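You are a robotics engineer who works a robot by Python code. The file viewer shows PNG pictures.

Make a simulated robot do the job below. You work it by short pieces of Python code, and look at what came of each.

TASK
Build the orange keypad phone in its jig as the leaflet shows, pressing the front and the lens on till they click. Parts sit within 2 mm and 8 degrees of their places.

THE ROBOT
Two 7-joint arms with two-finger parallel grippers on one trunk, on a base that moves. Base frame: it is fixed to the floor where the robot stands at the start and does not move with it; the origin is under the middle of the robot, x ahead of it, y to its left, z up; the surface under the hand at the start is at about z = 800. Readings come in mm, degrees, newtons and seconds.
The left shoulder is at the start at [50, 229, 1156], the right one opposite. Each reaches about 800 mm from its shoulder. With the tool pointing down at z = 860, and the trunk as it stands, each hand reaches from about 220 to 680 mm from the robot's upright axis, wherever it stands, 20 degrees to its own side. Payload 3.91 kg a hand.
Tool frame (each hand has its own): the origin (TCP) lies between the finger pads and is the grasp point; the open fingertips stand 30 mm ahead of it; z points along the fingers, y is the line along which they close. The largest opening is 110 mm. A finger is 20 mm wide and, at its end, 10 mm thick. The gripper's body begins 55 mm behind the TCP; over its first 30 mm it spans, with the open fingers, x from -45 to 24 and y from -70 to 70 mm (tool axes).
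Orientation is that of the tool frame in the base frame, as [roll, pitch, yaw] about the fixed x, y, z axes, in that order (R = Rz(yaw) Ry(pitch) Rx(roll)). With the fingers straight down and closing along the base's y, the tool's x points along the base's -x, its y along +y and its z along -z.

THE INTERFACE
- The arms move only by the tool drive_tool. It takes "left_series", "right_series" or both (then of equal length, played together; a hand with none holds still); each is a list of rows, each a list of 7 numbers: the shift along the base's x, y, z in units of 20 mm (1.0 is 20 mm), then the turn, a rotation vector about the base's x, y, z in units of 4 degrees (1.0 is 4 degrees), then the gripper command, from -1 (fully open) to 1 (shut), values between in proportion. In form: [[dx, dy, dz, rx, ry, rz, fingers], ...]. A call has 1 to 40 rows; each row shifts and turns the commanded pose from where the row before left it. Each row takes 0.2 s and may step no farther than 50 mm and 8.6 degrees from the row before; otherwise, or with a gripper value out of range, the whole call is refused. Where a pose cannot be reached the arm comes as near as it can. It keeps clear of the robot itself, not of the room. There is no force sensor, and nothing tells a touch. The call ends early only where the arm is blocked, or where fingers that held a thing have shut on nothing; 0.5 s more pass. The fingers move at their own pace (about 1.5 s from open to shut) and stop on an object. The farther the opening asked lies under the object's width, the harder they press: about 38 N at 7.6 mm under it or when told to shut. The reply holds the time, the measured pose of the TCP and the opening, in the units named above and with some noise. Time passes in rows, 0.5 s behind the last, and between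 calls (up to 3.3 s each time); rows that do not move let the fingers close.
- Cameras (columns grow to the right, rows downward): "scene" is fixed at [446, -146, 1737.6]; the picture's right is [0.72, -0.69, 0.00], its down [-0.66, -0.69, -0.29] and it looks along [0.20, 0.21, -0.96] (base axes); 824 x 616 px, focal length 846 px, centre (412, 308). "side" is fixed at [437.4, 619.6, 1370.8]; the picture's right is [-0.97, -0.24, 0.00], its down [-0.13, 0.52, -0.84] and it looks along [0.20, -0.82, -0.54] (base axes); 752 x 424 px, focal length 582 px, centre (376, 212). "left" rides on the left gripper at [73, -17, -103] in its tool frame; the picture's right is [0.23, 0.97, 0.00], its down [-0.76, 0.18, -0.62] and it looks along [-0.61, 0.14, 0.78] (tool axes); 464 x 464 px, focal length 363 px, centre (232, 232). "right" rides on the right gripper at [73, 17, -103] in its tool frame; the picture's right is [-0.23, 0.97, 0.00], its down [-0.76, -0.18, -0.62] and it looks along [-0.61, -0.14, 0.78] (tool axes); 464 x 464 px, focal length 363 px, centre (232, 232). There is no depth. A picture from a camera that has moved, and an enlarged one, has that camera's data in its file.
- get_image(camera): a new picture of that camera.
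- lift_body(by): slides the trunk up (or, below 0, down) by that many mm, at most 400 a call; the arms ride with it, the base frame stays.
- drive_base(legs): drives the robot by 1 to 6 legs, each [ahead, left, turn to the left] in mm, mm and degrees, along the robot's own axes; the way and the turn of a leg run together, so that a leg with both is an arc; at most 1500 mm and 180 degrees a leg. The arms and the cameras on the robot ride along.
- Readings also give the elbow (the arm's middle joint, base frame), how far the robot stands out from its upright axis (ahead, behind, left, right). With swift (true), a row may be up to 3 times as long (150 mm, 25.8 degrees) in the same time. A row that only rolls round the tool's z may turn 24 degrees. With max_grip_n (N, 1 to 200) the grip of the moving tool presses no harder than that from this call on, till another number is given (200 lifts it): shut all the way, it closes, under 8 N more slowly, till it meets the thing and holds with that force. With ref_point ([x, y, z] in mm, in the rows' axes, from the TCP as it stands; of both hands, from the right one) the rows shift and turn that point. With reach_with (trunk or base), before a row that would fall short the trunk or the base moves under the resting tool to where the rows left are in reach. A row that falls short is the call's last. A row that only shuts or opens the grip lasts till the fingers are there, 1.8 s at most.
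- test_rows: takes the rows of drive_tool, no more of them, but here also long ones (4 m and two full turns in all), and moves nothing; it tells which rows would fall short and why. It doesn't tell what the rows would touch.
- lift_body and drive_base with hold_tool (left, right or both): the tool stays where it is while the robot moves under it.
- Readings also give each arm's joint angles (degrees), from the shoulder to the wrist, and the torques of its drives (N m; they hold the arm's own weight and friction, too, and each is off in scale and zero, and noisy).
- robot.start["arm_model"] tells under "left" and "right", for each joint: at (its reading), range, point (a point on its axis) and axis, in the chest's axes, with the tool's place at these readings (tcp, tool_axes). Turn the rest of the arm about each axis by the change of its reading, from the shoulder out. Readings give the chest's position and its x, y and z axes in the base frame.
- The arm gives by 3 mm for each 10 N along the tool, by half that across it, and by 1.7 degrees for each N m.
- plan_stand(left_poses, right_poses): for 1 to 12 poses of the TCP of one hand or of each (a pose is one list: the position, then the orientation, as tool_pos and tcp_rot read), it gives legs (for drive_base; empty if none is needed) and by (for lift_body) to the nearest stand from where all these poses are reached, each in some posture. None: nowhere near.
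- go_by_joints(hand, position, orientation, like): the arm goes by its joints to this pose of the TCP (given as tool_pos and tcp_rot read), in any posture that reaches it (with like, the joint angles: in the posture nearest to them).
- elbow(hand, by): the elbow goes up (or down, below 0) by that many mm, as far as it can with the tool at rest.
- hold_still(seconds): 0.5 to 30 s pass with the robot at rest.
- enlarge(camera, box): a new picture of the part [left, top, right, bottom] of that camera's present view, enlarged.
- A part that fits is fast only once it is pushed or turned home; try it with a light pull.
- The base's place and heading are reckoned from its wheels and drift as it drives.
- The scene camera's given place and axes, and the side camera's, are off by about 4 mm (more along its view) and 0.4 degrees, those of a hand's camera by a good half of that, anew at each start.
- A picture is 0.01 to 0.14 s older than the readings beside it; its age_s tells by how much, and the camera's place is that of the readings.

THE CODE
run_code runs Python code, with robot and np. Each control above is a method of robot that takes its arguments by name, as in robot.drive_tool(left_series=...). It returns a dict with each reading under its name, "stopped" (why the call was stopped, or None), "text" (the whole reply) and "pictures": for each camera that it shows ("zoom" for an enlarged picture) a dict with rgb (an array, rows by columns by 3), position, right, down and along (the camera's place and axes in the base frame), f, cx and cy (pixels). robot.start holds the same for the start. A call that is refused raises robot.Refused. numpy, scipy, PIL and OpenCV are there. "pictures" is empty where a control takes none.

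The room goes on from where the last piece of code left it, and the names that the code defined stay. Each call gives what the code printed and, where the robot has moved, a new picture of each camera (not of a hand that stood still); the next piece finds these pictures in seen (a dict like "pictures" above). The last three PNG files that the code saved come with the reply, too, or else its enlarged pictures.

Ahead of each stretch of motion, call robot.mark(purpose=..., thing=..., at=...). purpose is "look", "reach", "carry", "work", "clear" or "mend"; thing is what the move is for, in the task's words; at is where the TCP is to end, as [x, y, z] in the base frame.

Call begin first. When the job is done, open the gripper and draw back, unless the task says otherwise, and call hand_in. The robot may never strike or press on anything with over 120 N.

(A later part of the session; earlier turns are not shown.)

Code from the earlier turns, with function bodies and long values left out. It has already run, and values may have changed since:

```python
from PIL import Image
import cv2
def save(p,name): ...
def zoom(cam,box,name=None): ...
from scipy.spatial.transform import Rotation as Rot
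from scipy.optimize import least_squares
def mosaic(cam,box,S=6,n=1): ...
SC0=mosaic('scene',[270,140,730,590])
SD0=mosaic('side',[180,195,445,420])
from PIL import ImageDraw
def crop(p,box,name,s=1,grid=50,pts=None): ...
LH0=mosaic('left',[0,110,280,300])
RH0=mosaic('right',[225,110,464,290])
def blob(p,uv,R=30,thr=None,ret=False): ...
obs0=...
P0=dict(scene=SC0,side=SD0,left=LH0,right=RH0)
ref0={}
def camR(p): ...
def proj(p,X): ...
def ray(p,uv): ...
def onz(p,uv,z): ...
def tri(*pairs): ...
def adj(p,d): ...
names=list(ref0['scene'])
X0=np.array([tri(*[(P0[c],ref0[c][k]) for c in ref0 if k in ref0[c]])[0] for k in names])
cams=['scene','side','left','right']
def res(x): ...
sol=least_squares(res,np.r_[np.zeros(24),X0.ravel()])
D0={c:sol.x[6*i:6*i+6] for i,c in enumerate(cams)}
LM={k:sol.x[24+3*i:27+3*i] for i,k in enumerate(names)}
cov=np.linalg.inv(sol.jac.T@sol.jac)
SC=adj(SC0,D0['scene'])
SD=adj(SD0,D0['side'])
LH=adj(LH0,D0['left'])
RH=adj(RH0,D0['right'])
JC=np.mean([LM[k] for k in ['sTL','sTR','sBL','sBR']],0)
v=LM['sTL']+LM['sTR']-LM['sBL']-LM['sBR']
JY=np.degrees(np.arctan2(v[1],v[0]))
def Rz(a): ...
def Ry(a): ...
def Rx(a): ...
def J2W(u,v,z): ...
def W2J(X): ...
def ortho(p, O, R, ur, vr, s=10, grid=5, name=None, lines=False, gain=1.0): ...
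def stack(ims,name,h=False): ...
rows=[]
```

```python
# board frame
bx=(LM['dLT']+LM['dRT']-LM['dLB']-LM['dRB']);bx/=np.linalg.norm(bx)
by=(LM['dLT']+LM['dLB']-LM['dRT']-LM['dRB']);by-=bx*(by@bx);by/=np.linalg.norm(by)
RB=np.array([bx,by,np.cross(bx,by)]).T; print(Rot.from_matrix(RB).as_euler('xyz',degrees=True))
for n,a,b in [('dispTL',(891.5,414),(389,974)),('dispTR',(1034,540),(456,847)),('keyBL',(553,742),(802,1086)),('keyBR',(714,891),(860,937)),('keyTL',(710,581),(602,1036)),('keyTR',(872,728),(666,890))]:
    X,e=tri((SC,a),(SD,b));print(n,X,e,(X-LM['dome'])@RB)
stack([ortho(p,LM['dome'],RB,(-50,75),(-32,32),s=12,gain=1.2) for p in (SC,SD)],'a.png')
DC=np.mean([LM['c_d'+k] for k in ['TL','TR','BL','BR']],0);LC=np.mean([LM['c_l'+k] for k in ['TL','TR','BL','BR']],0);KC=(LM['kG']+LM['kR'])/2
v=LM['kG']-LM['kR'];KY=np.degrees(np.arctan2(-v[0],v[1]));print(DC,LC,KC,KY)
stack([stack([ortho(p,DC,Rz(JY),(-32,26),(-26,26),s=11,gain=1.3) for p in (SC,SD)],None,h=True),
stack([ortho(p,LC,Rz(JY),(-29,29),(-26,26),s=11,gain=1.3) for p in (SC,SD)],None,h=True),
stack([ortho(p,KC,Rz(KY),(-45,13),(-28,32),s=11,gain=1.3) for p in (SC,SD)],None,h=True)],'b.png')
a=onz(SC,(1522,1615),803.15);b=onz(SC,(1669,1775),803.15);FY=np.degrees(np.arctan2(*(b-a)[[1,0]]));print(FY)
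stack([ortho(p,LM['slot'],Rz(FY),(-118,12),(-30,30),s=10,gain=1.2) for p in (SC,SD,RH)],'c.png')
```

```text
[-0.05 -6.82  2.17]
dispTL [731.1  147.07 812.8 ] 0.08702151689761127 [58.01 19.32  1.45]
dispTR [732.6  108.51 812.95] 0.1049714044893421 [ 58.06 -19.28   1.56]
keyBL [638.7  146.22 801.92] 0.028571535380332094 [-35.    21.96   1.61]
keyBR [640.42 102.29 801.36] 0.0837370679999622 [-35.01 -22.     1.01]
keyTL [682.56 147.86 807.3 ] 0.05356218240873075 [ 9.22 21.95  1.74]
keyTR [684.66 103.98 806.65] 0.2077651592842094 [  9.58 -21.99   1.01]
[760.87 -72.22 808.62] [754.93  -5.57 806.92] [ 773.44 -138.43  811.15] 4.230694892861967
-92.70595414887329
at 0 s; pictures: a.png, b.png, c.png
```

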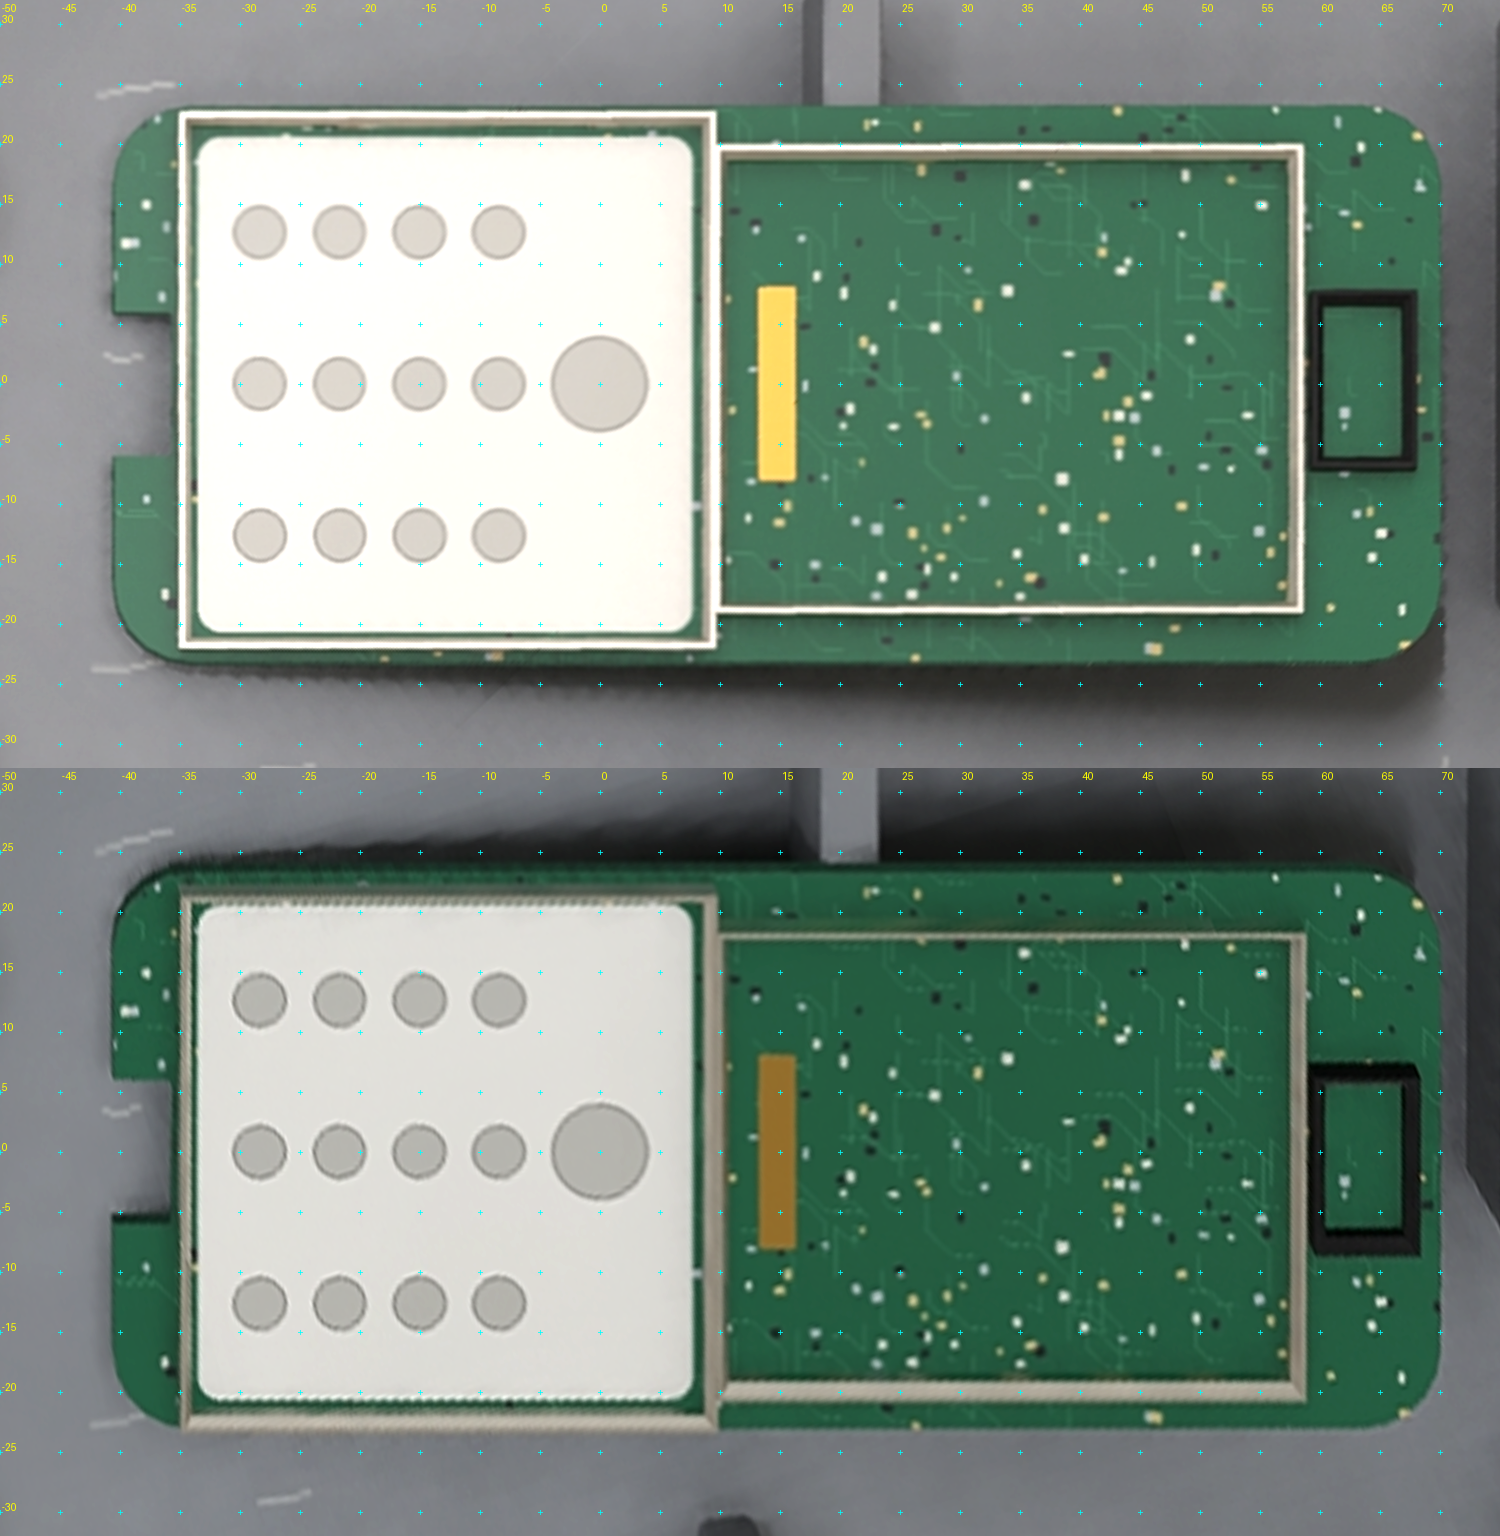

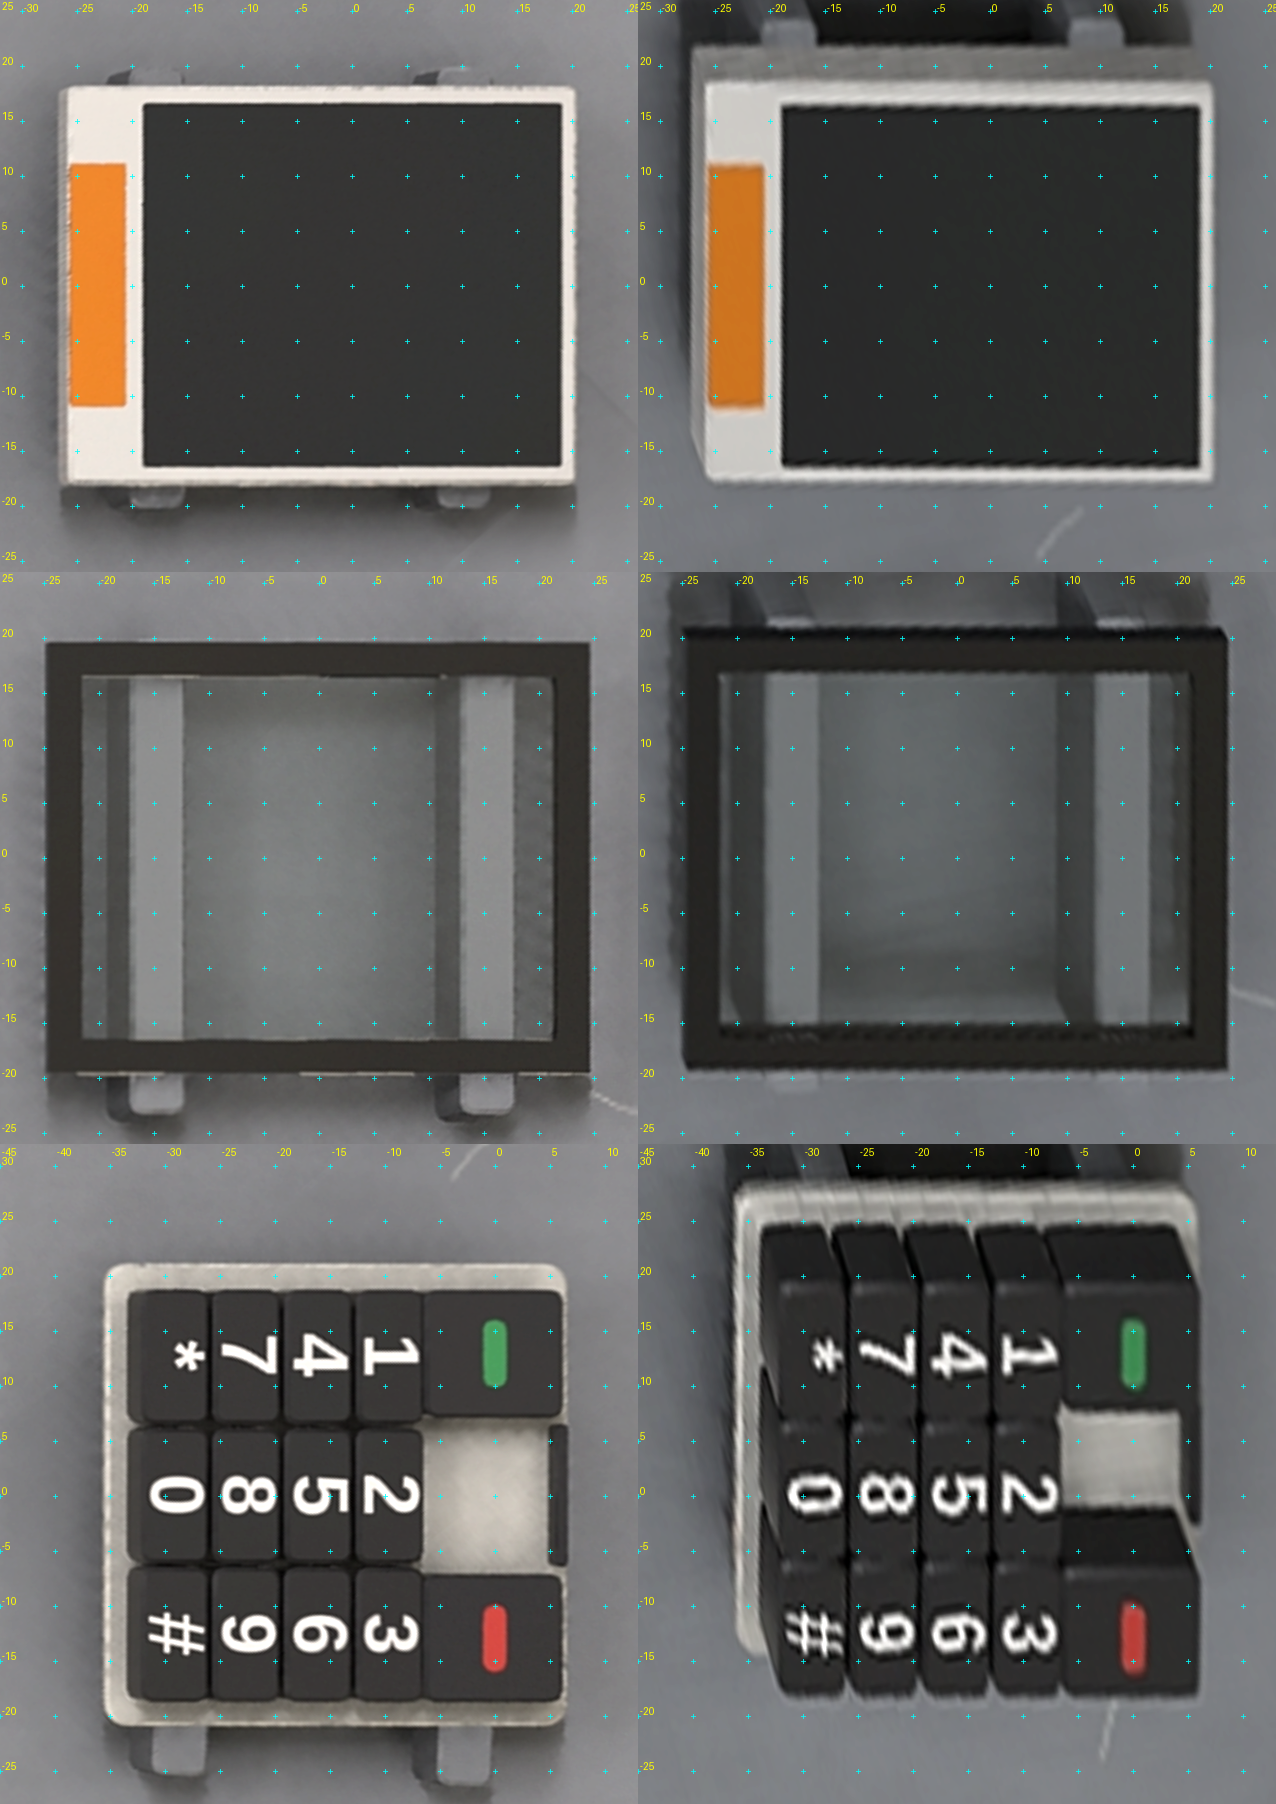

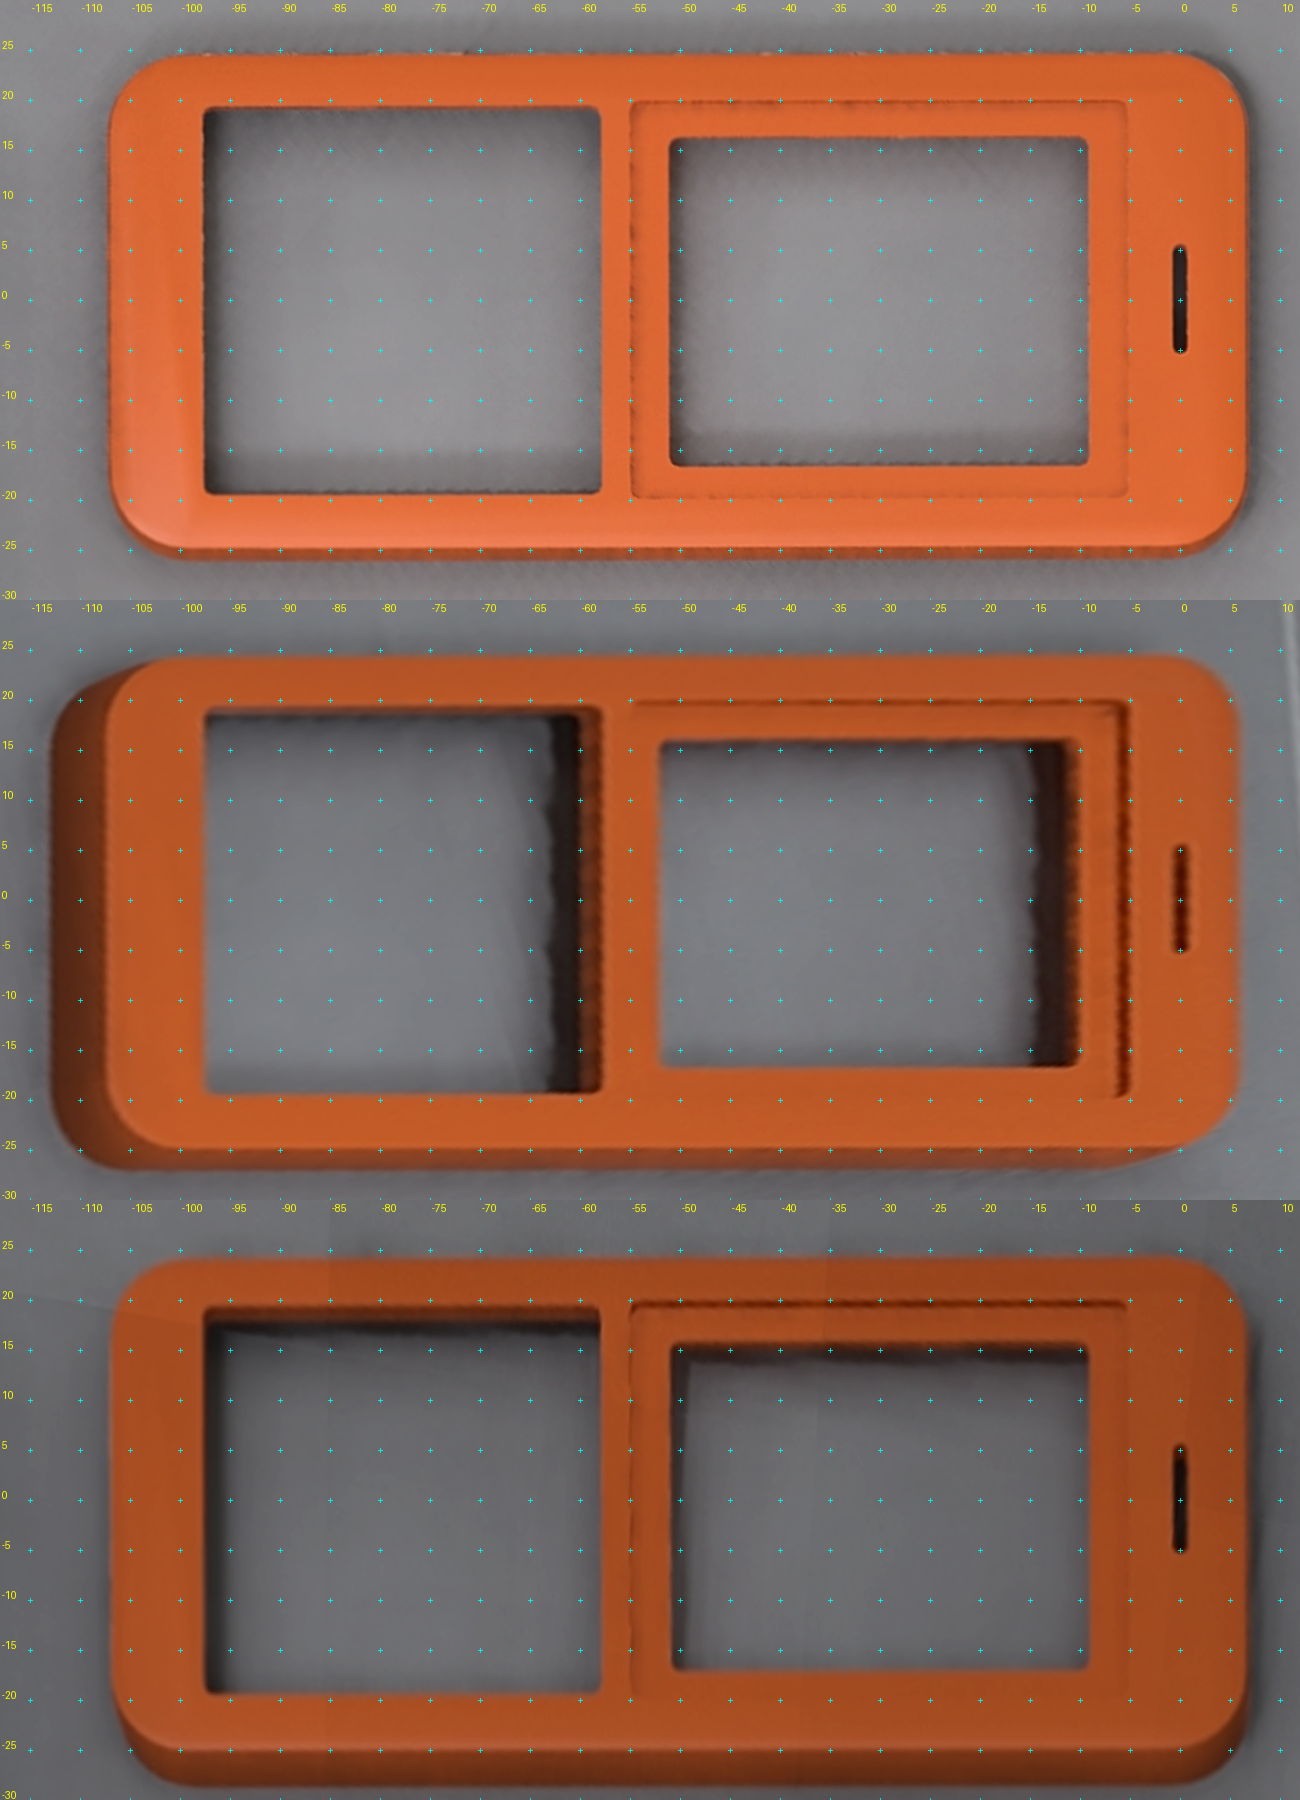

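```python
G1=adj(mosaic('side',[490,100,615,300]),D0['side']);G2=adj(mosaic('scene',[90,340,230,445]),D0['scene'])
def bright(p,g=1.8):
    q=dict(p);q['rgb']=(255*(p['rgb']/255.)**(1/g)).astype(np.uint8);return q
stack([crop(bright(G1),[0,0,750,1200],None),crop(bright(G2),[0,0,840,630],None)],'a.png',h=True)
LF=adj(mosaic('left',[0,100,464,330]),D0['left'])
crop(bright(LF),[0,0,2784,1380],'b.png',s=0.6,grid=200)
# leaflet plane
print(tri((adj(robot.start['pictures']['scene'],D0['scene']),(706,330.5)),(adj(robot.start['pictures']['side'],D0['side']),(261.5,195))))
print(tri((adj(robot.start['pictures']['scene'],D0['scene']),(589.5,82.5)),(adj(robot.start['pictures']['side'],D0['side']),(123.5,209))))
```

```text
(array([ 846.08, -183.05,  847.93]), np.float64(0.0036656441899667854))
(array([910.28,  78.85, 968.63]), np.float64(1.9499482062892048))
at 0 s; pictures: a.png, b.png
```

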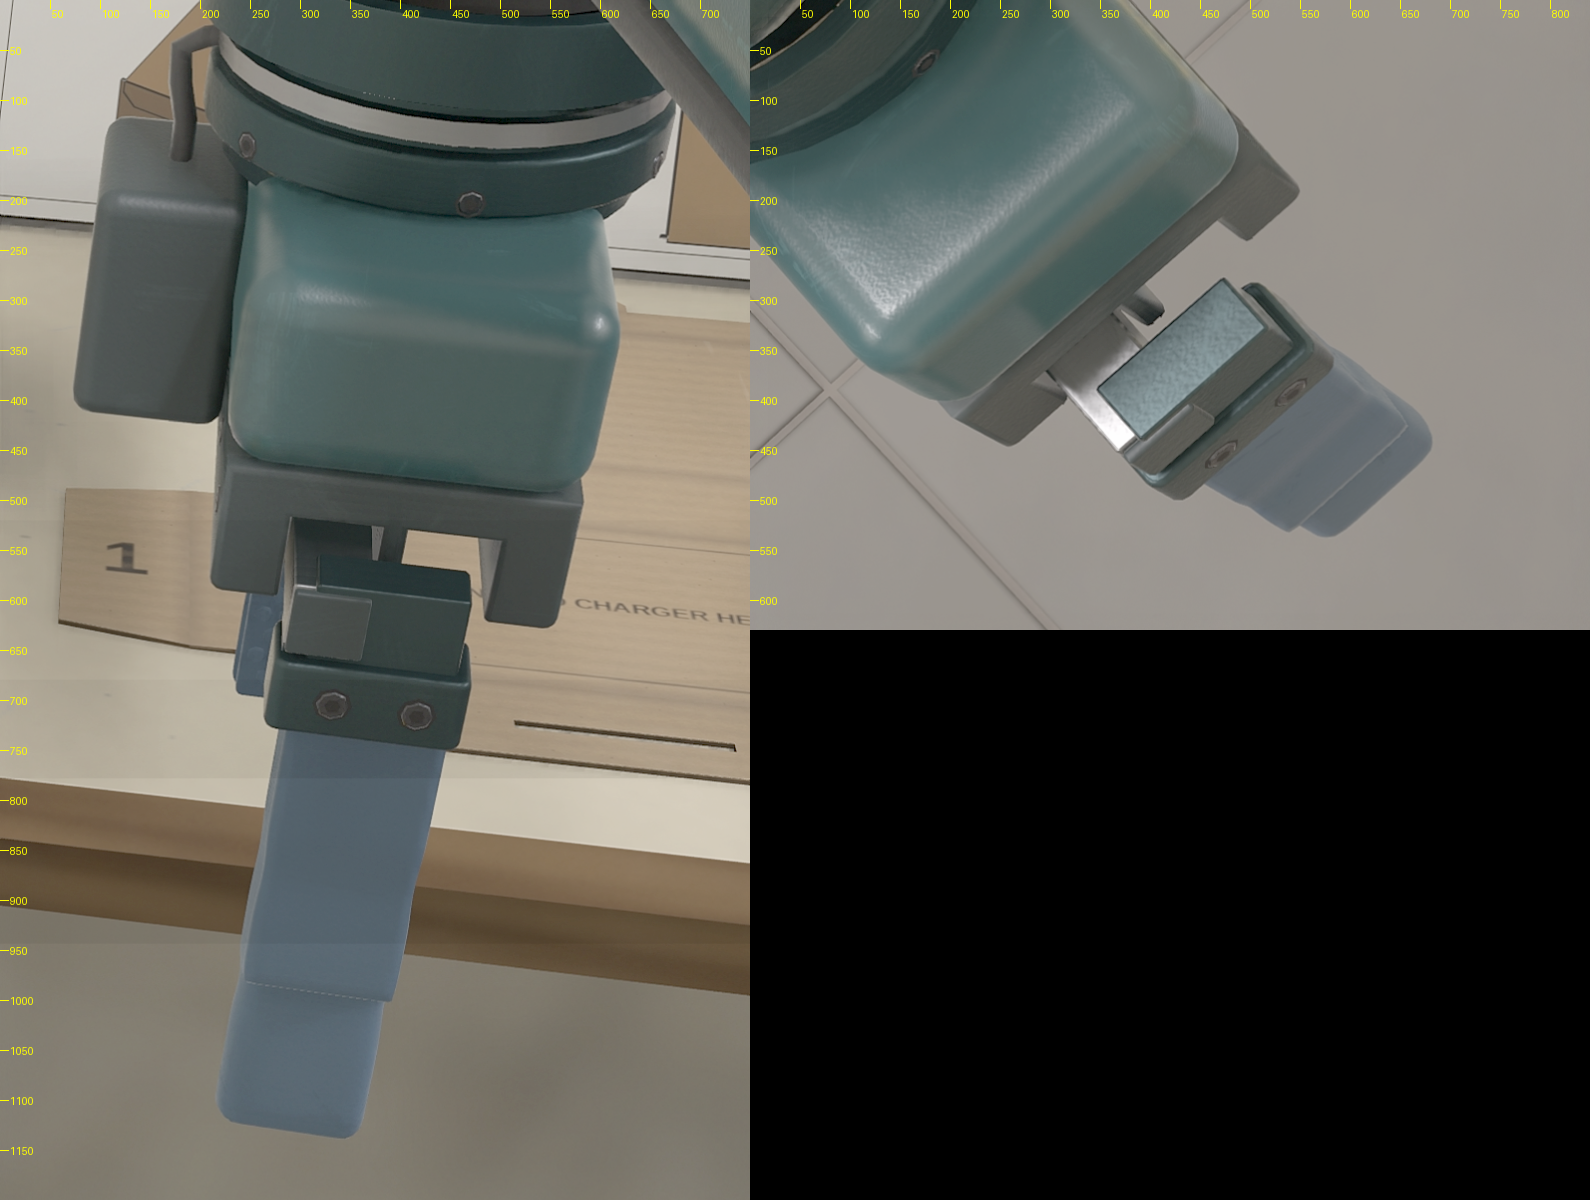

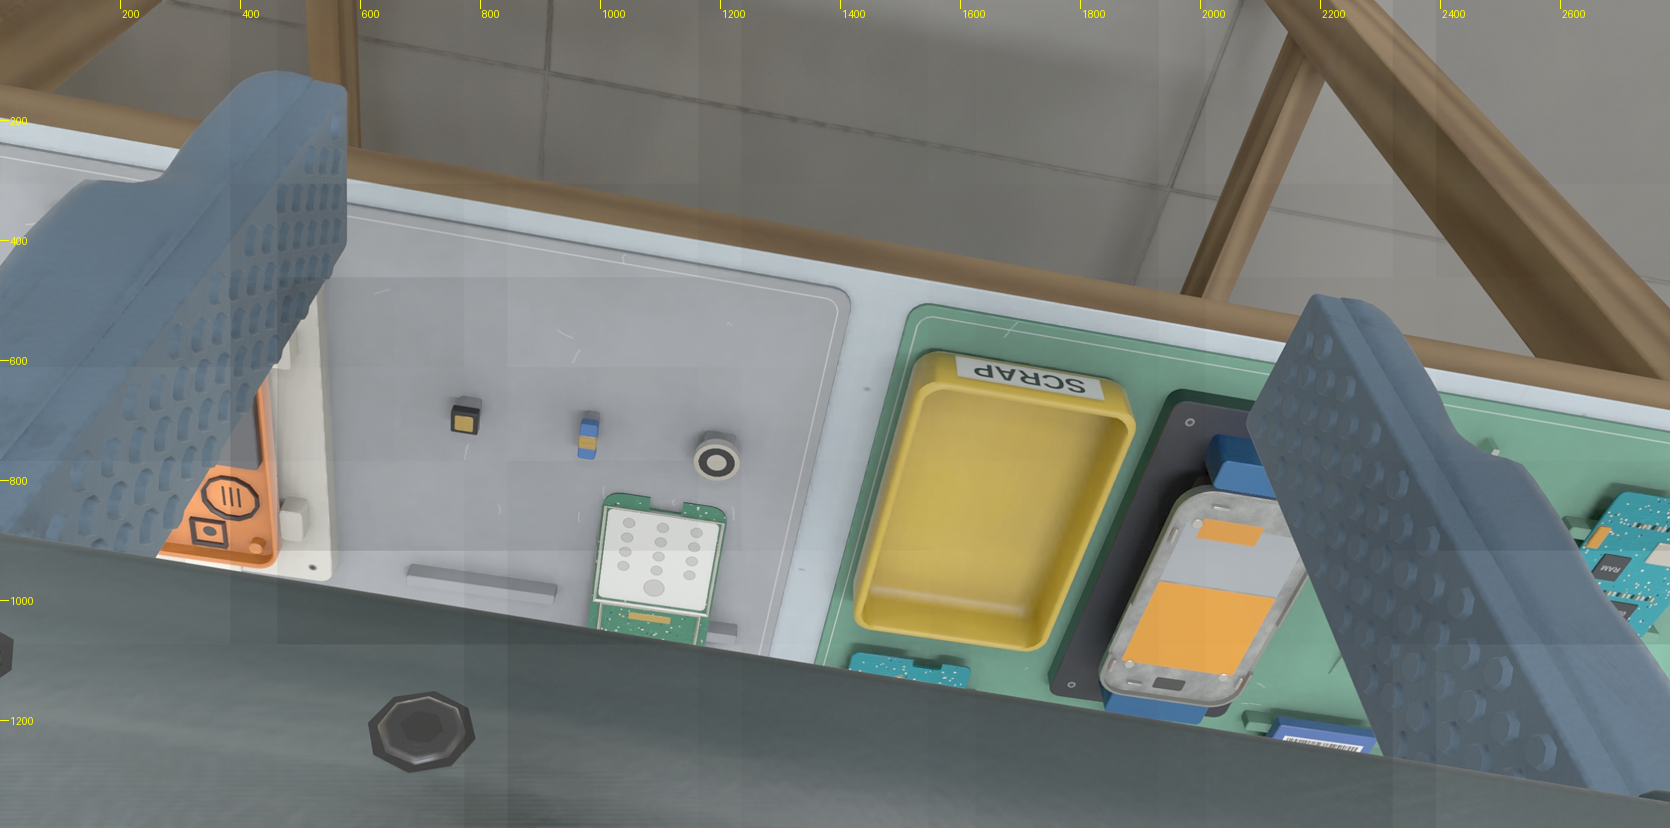

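```python
def state():
    return robot.get_image(camera='side')
st=state(); print(st.keys()); print(st['text'])
def pose(st,h): return np.array(st[h+'_tool_pos'],float),Rot.from_euler('xyz',st[h+'_tcp_rot'],degrees=True).as_matrix()
def totool(p,T):
    t,R=T;q=dict(p);q['position']=(np.array(p['position'])-t)@R
    q['right'],q['down'],q['along']=(R.T@camR(p)).T
    return q
LF=mosaic('left',[0,100,464,330]);RF=mosaic('right',[0,100,464,330])
LFt=totool(LF,pose(robot.start,'left'));RFt=totool(RF,pose(robot.start,'right'))
for q in (LFt,RFt): print(q['position'],camR(q).T.round(4).tolist())
Rxz=np.array([[1,0,0],[0,0,-1],[0,1,0]],float).T  # u=x, v=-z
stack([stack([ortho(bright(q),np.array([0,y,0.]),Rxz,(-18,18),(-36,14),s=14) for y in (-55,55)],None,h=True) for q in (LFt,RFt)],'a.png')
for i in range(4):
    p=robot.get_image(camera='right')['pictures']['right'];print(p['position'],p['along'].tolist())
```

```text
dict_keys(['stopped', 'text', 'taken', 'pictures'])
taken
[  73.33  -14.57 -102.3 ] [[0.2281, 0.9736, -0.0005], [-0.762, 0.1781, -0.6226], [-0.6061, 0.1424, 0.7825]]
[  71.33   16.38 -103.9 ] [[-0.2247, 0.9744, -0.0022], [-0.7621, -0.1772, -0.6228], [-0.6072, -0.1383, 0.7824]]
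[ 288.6 -191.2 1250.5] [0.607, -0.1394, -0.7824]
[ 288.6 -191.2 1250.5] [0.607, -0.1394, -0.7824]
[ 288.6 -191.2 1250.5] [0.607, -0.1394, -0.7824]
[ 288.6 -191.2 1250.5] [0.607, -0.1394, -0.7824]
at 0 s; pictures: a.png
```

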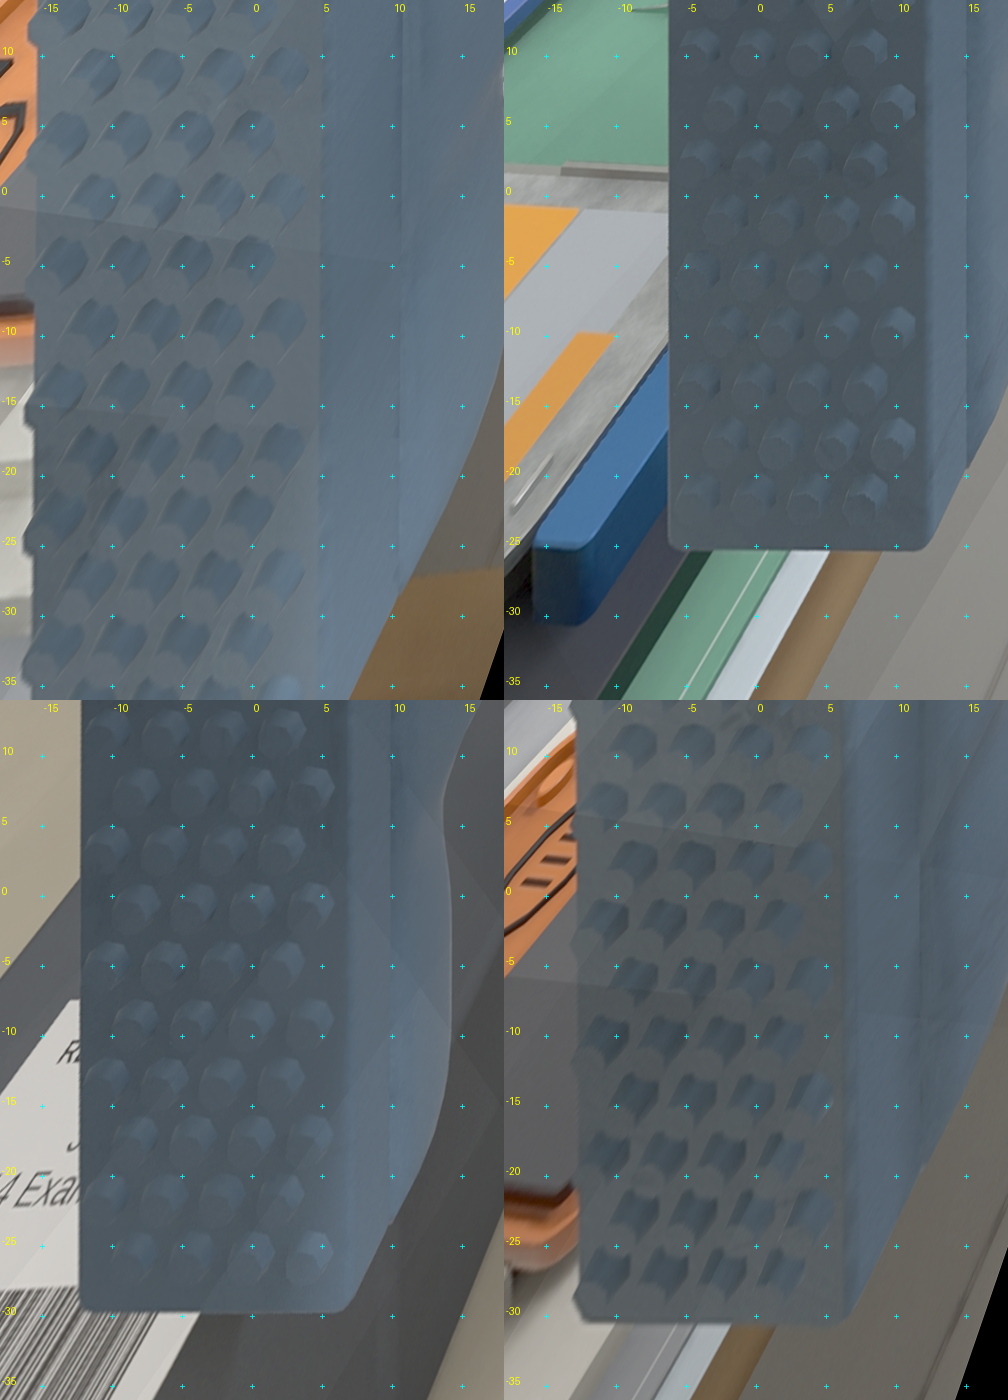

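```python
def edgepts(p,A,B,n=20,half=10,smooth=1.2,mode='max'):
    # subpixel edge near the picture segment A-B
    A=np.array(A,float);B=np.array(B,float);t=(B-A)/np.linalg.norm(B-A);nn=np.array([-t[1],t[0]])
    im=p['rgb'].astype(np.float32);out=[]
    ss=np.arange(-half,half+.01,0.25)
    L=np.linalg.norm(B-A)/n
    from scipy.ndimage import gaussian_filter1d
    for a in (np.arange(n)+.5)/n:
        c=A+(B-A)*a
        tt=np.linspace(-L/2,L/2,max(3,int(L)))
        Q=c+ss[:,None,None]*nn+tt[None,:,None]*t-0.5
        pr=cv2.remap(im,Q[...,0].astype(np.float32),Q[...,1].astype(np.float32),cv2.INTER_LINEAR).mean(1)
        g=gaussian_filter1d(pr,smooth*4,axis=0,order=1)
        g=np.linalg.norm(g,axis=1) if mode=='max' else (g.sum(1) if mode=='+' else -g.sum(1))
        i=np.argmax(g);out.append(c+ss[i]*nn)
    return np.array(out)
def setpos(q,pos):
    q=dict(q);q['position']=np.array(pos,float);return q
Lq=setpos(totool(adj(LF,D0['left']),pose(robot.start,'left')),[73,-17,-103]);Rq=setpos(totool(adj(RF,D0['right']),pose(robot.start,'right')),[73,17,-103])
stack([stack([ortho(bright(q),np.array([0,y,0.]),Rxz,(-18,18),(-36,14),s=14) for y in (-55.5,55.5)],None,h=True) for q in (Lq,Rq)],'a.png')
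# mirror comparison of the two hand cameras
a=bright(LF)['rgb'];b=bright(RF)['rgb'][:,::-1]
Image.fromarray(np.dstack([a.mean(2),b.mean(2),b.mean(2)]).astype(np.uint8)).resize((1670,828)).save('b.png')
```

```text
at 0 s; pictures: a.png, b.png
```

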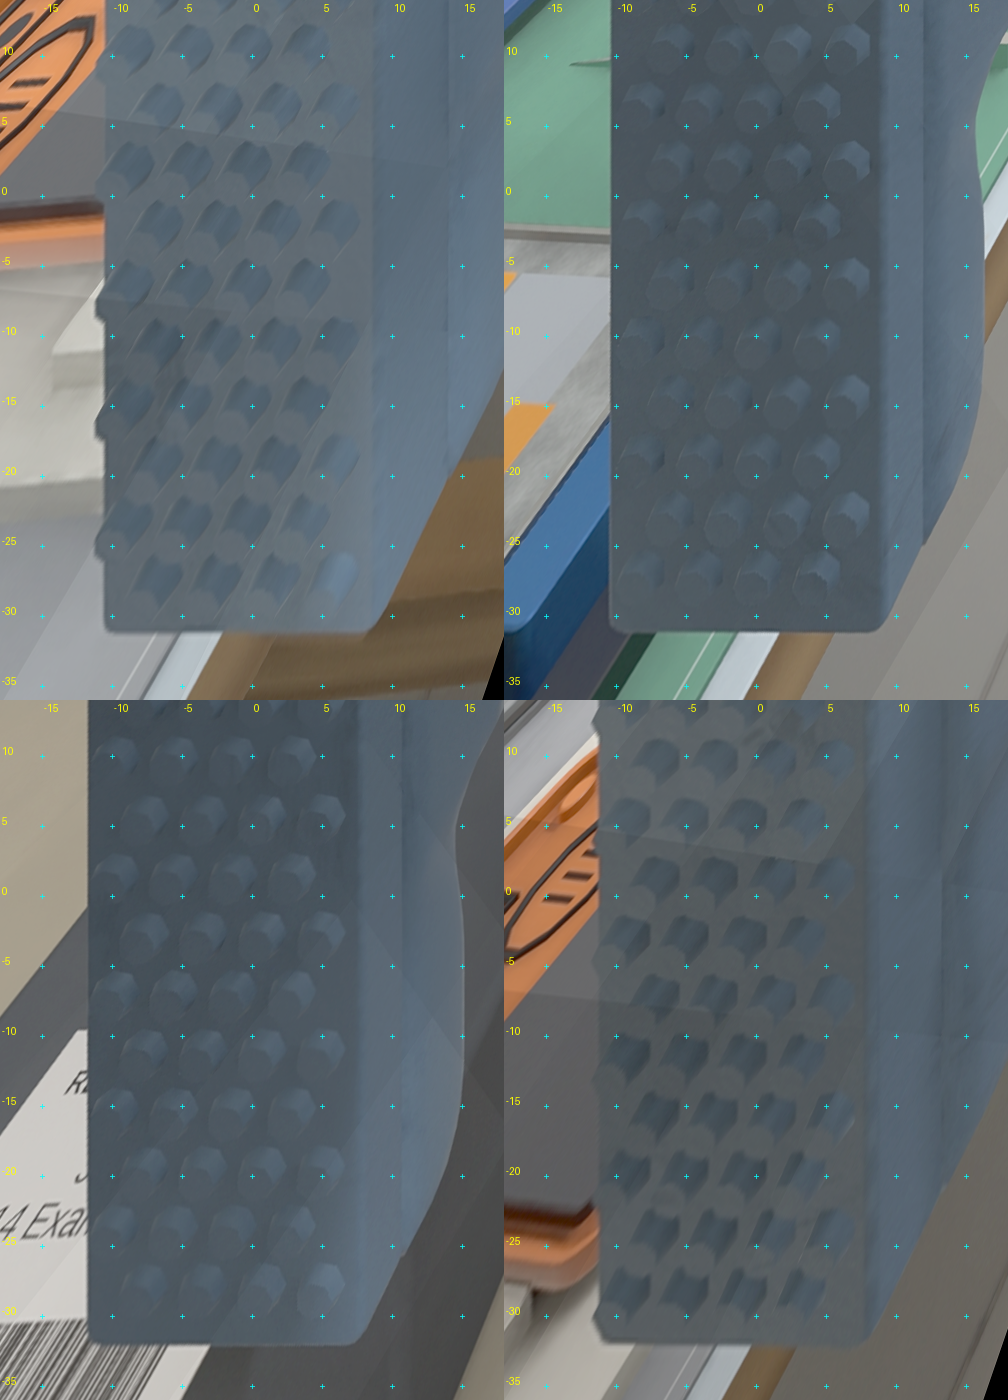

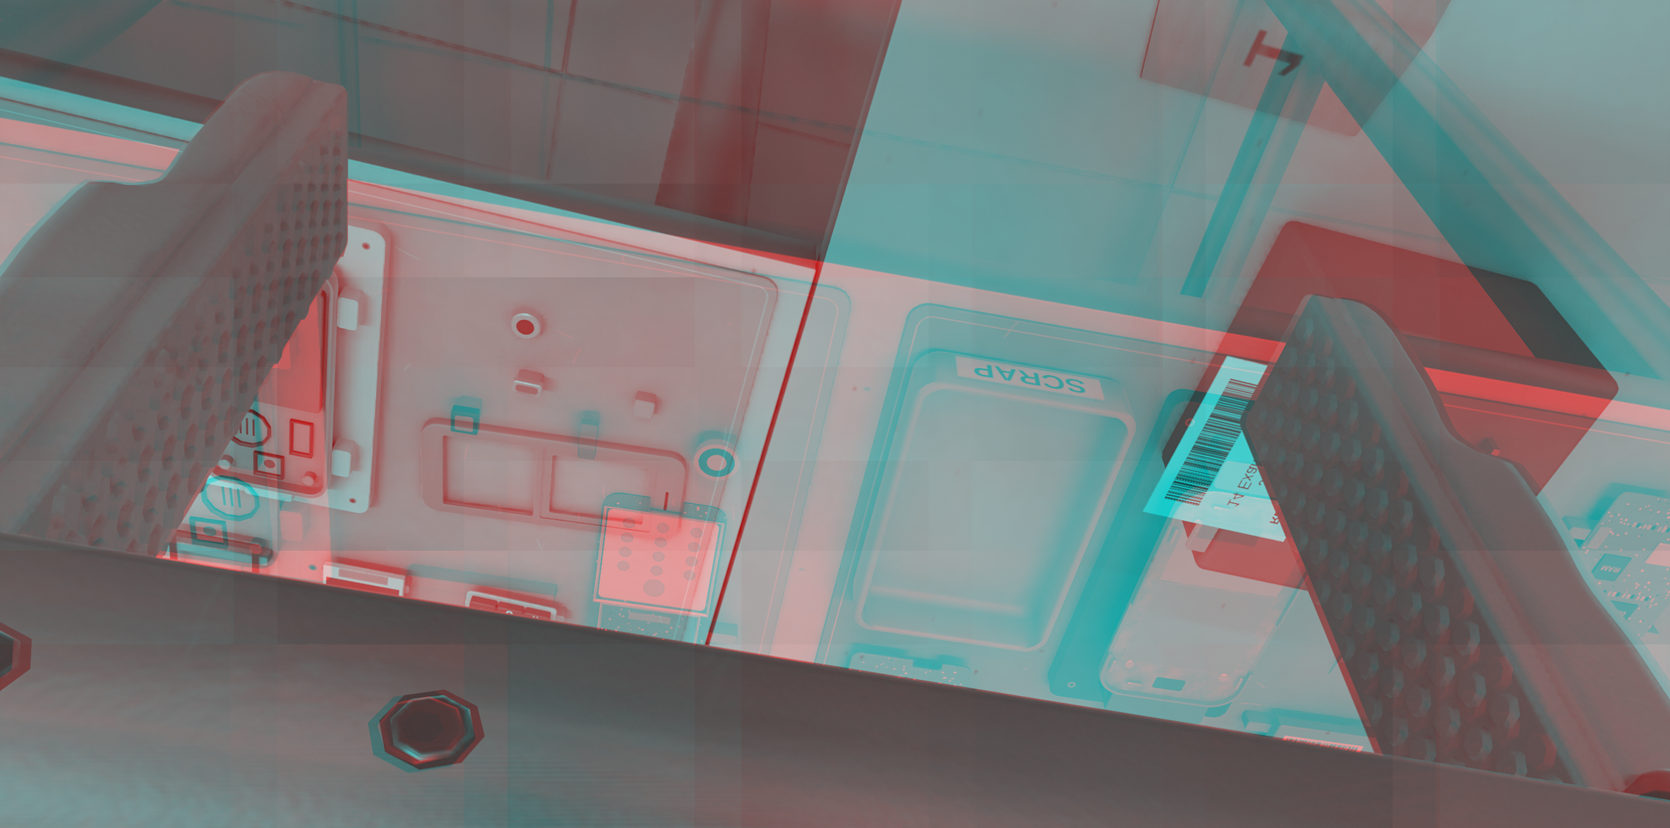

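```python
def mount(h,x):
    r,phi,z,pit=x[:4];s=-1 if h=='left' else 1
    e=np.array([np.cos(np.radians(phi)),s*np.sin(np.radians(phi)),0])
    al=-e*np.sin(np.radians(pit))+np.array([0,0,np.cos(np.radians(pit))])
    ri=np.array([-e[1],e[0],0]);return dict(position=e*r+[0,0,z],right=ri,down=np.cross(al,ri),along=al)
def withm(p,m):
    q=dict(p);q.update(m);return q
m0=np.array([75,13.0,-103,38.5])
E=[]
for h,p in (('left',LF),('right',RF)):
    q=withm(p,mount(h,m0));s=1 if h=='left' else -1
    allp=[]
    for nm,A,B in [('far+',(-9.8,55*s,27),(-9.8,55*s,-20)),('tip+',(-8,55*s,30),(8,55*s,30)),('tip-',(-8,-55*s,30),(7,-55*s,30))]:
        pts=edgepts(bright(p),proj(q,A),proj(q,B),n=20,half=12)
        E.append((h,p,nm,s,pts));allp+=list(pts)
    crop(bright(p),[0,0,2784,1380],'a.png' if h=='left' else 'b.png',s=0.6,grid=200,pts=allp)
def lined(q,A,B,pts):
    a,b=proj(q,A),proj(q,B);t=(b-a)/np.linalg.norm(b-a);return (pts-a)@np.array([-t[1],t[0]])
def rs(x):
    r=[];w=x[4];y=x[5]
    for h,p,nm,s,pts in E:
        q=withm(p,mount(h,x))
        A,B={'far+':((-w,y*s,27),(-w,y*s,-20)),'tip+':((-8,y*s,30),(8,y*s,30)),'tip-':((-8,-y*s,30),(8,-y*s,30))}[nm]
        r+=list(lined(q,A,B,pts))
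    return np.r_[r,(x[0]-74.95)/0.3,(x[1]-13.1)/0.2,(x[2]+103)/0.3,(x[3]-38.5)/0.12,(w-9.9)/0.3,(y-55.1)/0.3]
s_=least_squares(rs,np.r_[m0,9.9,55],loss='soft_l1');print(s_.x,np.median(np.abs(s_.fun)),s_.fun[-6:]);MNT=s_.x[:4].copy()
print('leg',onz(robot.start['pictures']['right'],(253,60),0),onz(robot.start['pictures']['left'],(100,30),0),onz(robot.start['pictures']['left'],(355,85),0))
print('edge',onz(SC,(0,1010),797),onz(SC,(1220,2200),797), onz(robot.start['pictures']['right'],(185,0),797), onz(robot.start['pictures']['right'],(236,175),797))
print(robot.plan_stand(left_poses=[[608,51,838,180,0,182],[605,138,838,180,0,272],[684,126,832,180,0,182],[670,-35,847,180,0,182],[657,-47,847,180,0,272]],
 right_poses=[[760,-139,838,180,0,184],[755,-5,836,180,0,182],[755,-5,880,180,0,182],[588,-134,831,180,0,182],[668,-152,830,180,0,87]]))
```

```text
[  75.03   13.1  -103.05   38.46    9.83   54.81] 4.775018941299872 [ 0.27  0.02 -0.16 -0.3  -0.22 -0.96]
leg [ 589.53 -189.44    0.  ] [ 596.92 -205.07    0.  ] [570.09 569.88   0.  ]
edge [525.3  181.34 797.  ] [ 536.87 -140.32  797.  ] [ 323.54 -249.36  797.  ] [ 541.03 -243.04  797.  ]
{'stopped': None, 'text': 'legs: [[300.0, 0.0, 0.0]]\nby: 0.0', 'legs': [[300.0, 0.0, 0.0]], 'by': 0.0, 'pictures': {}}
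at 0 s; pictures: scene, side, a.png, b.png
```

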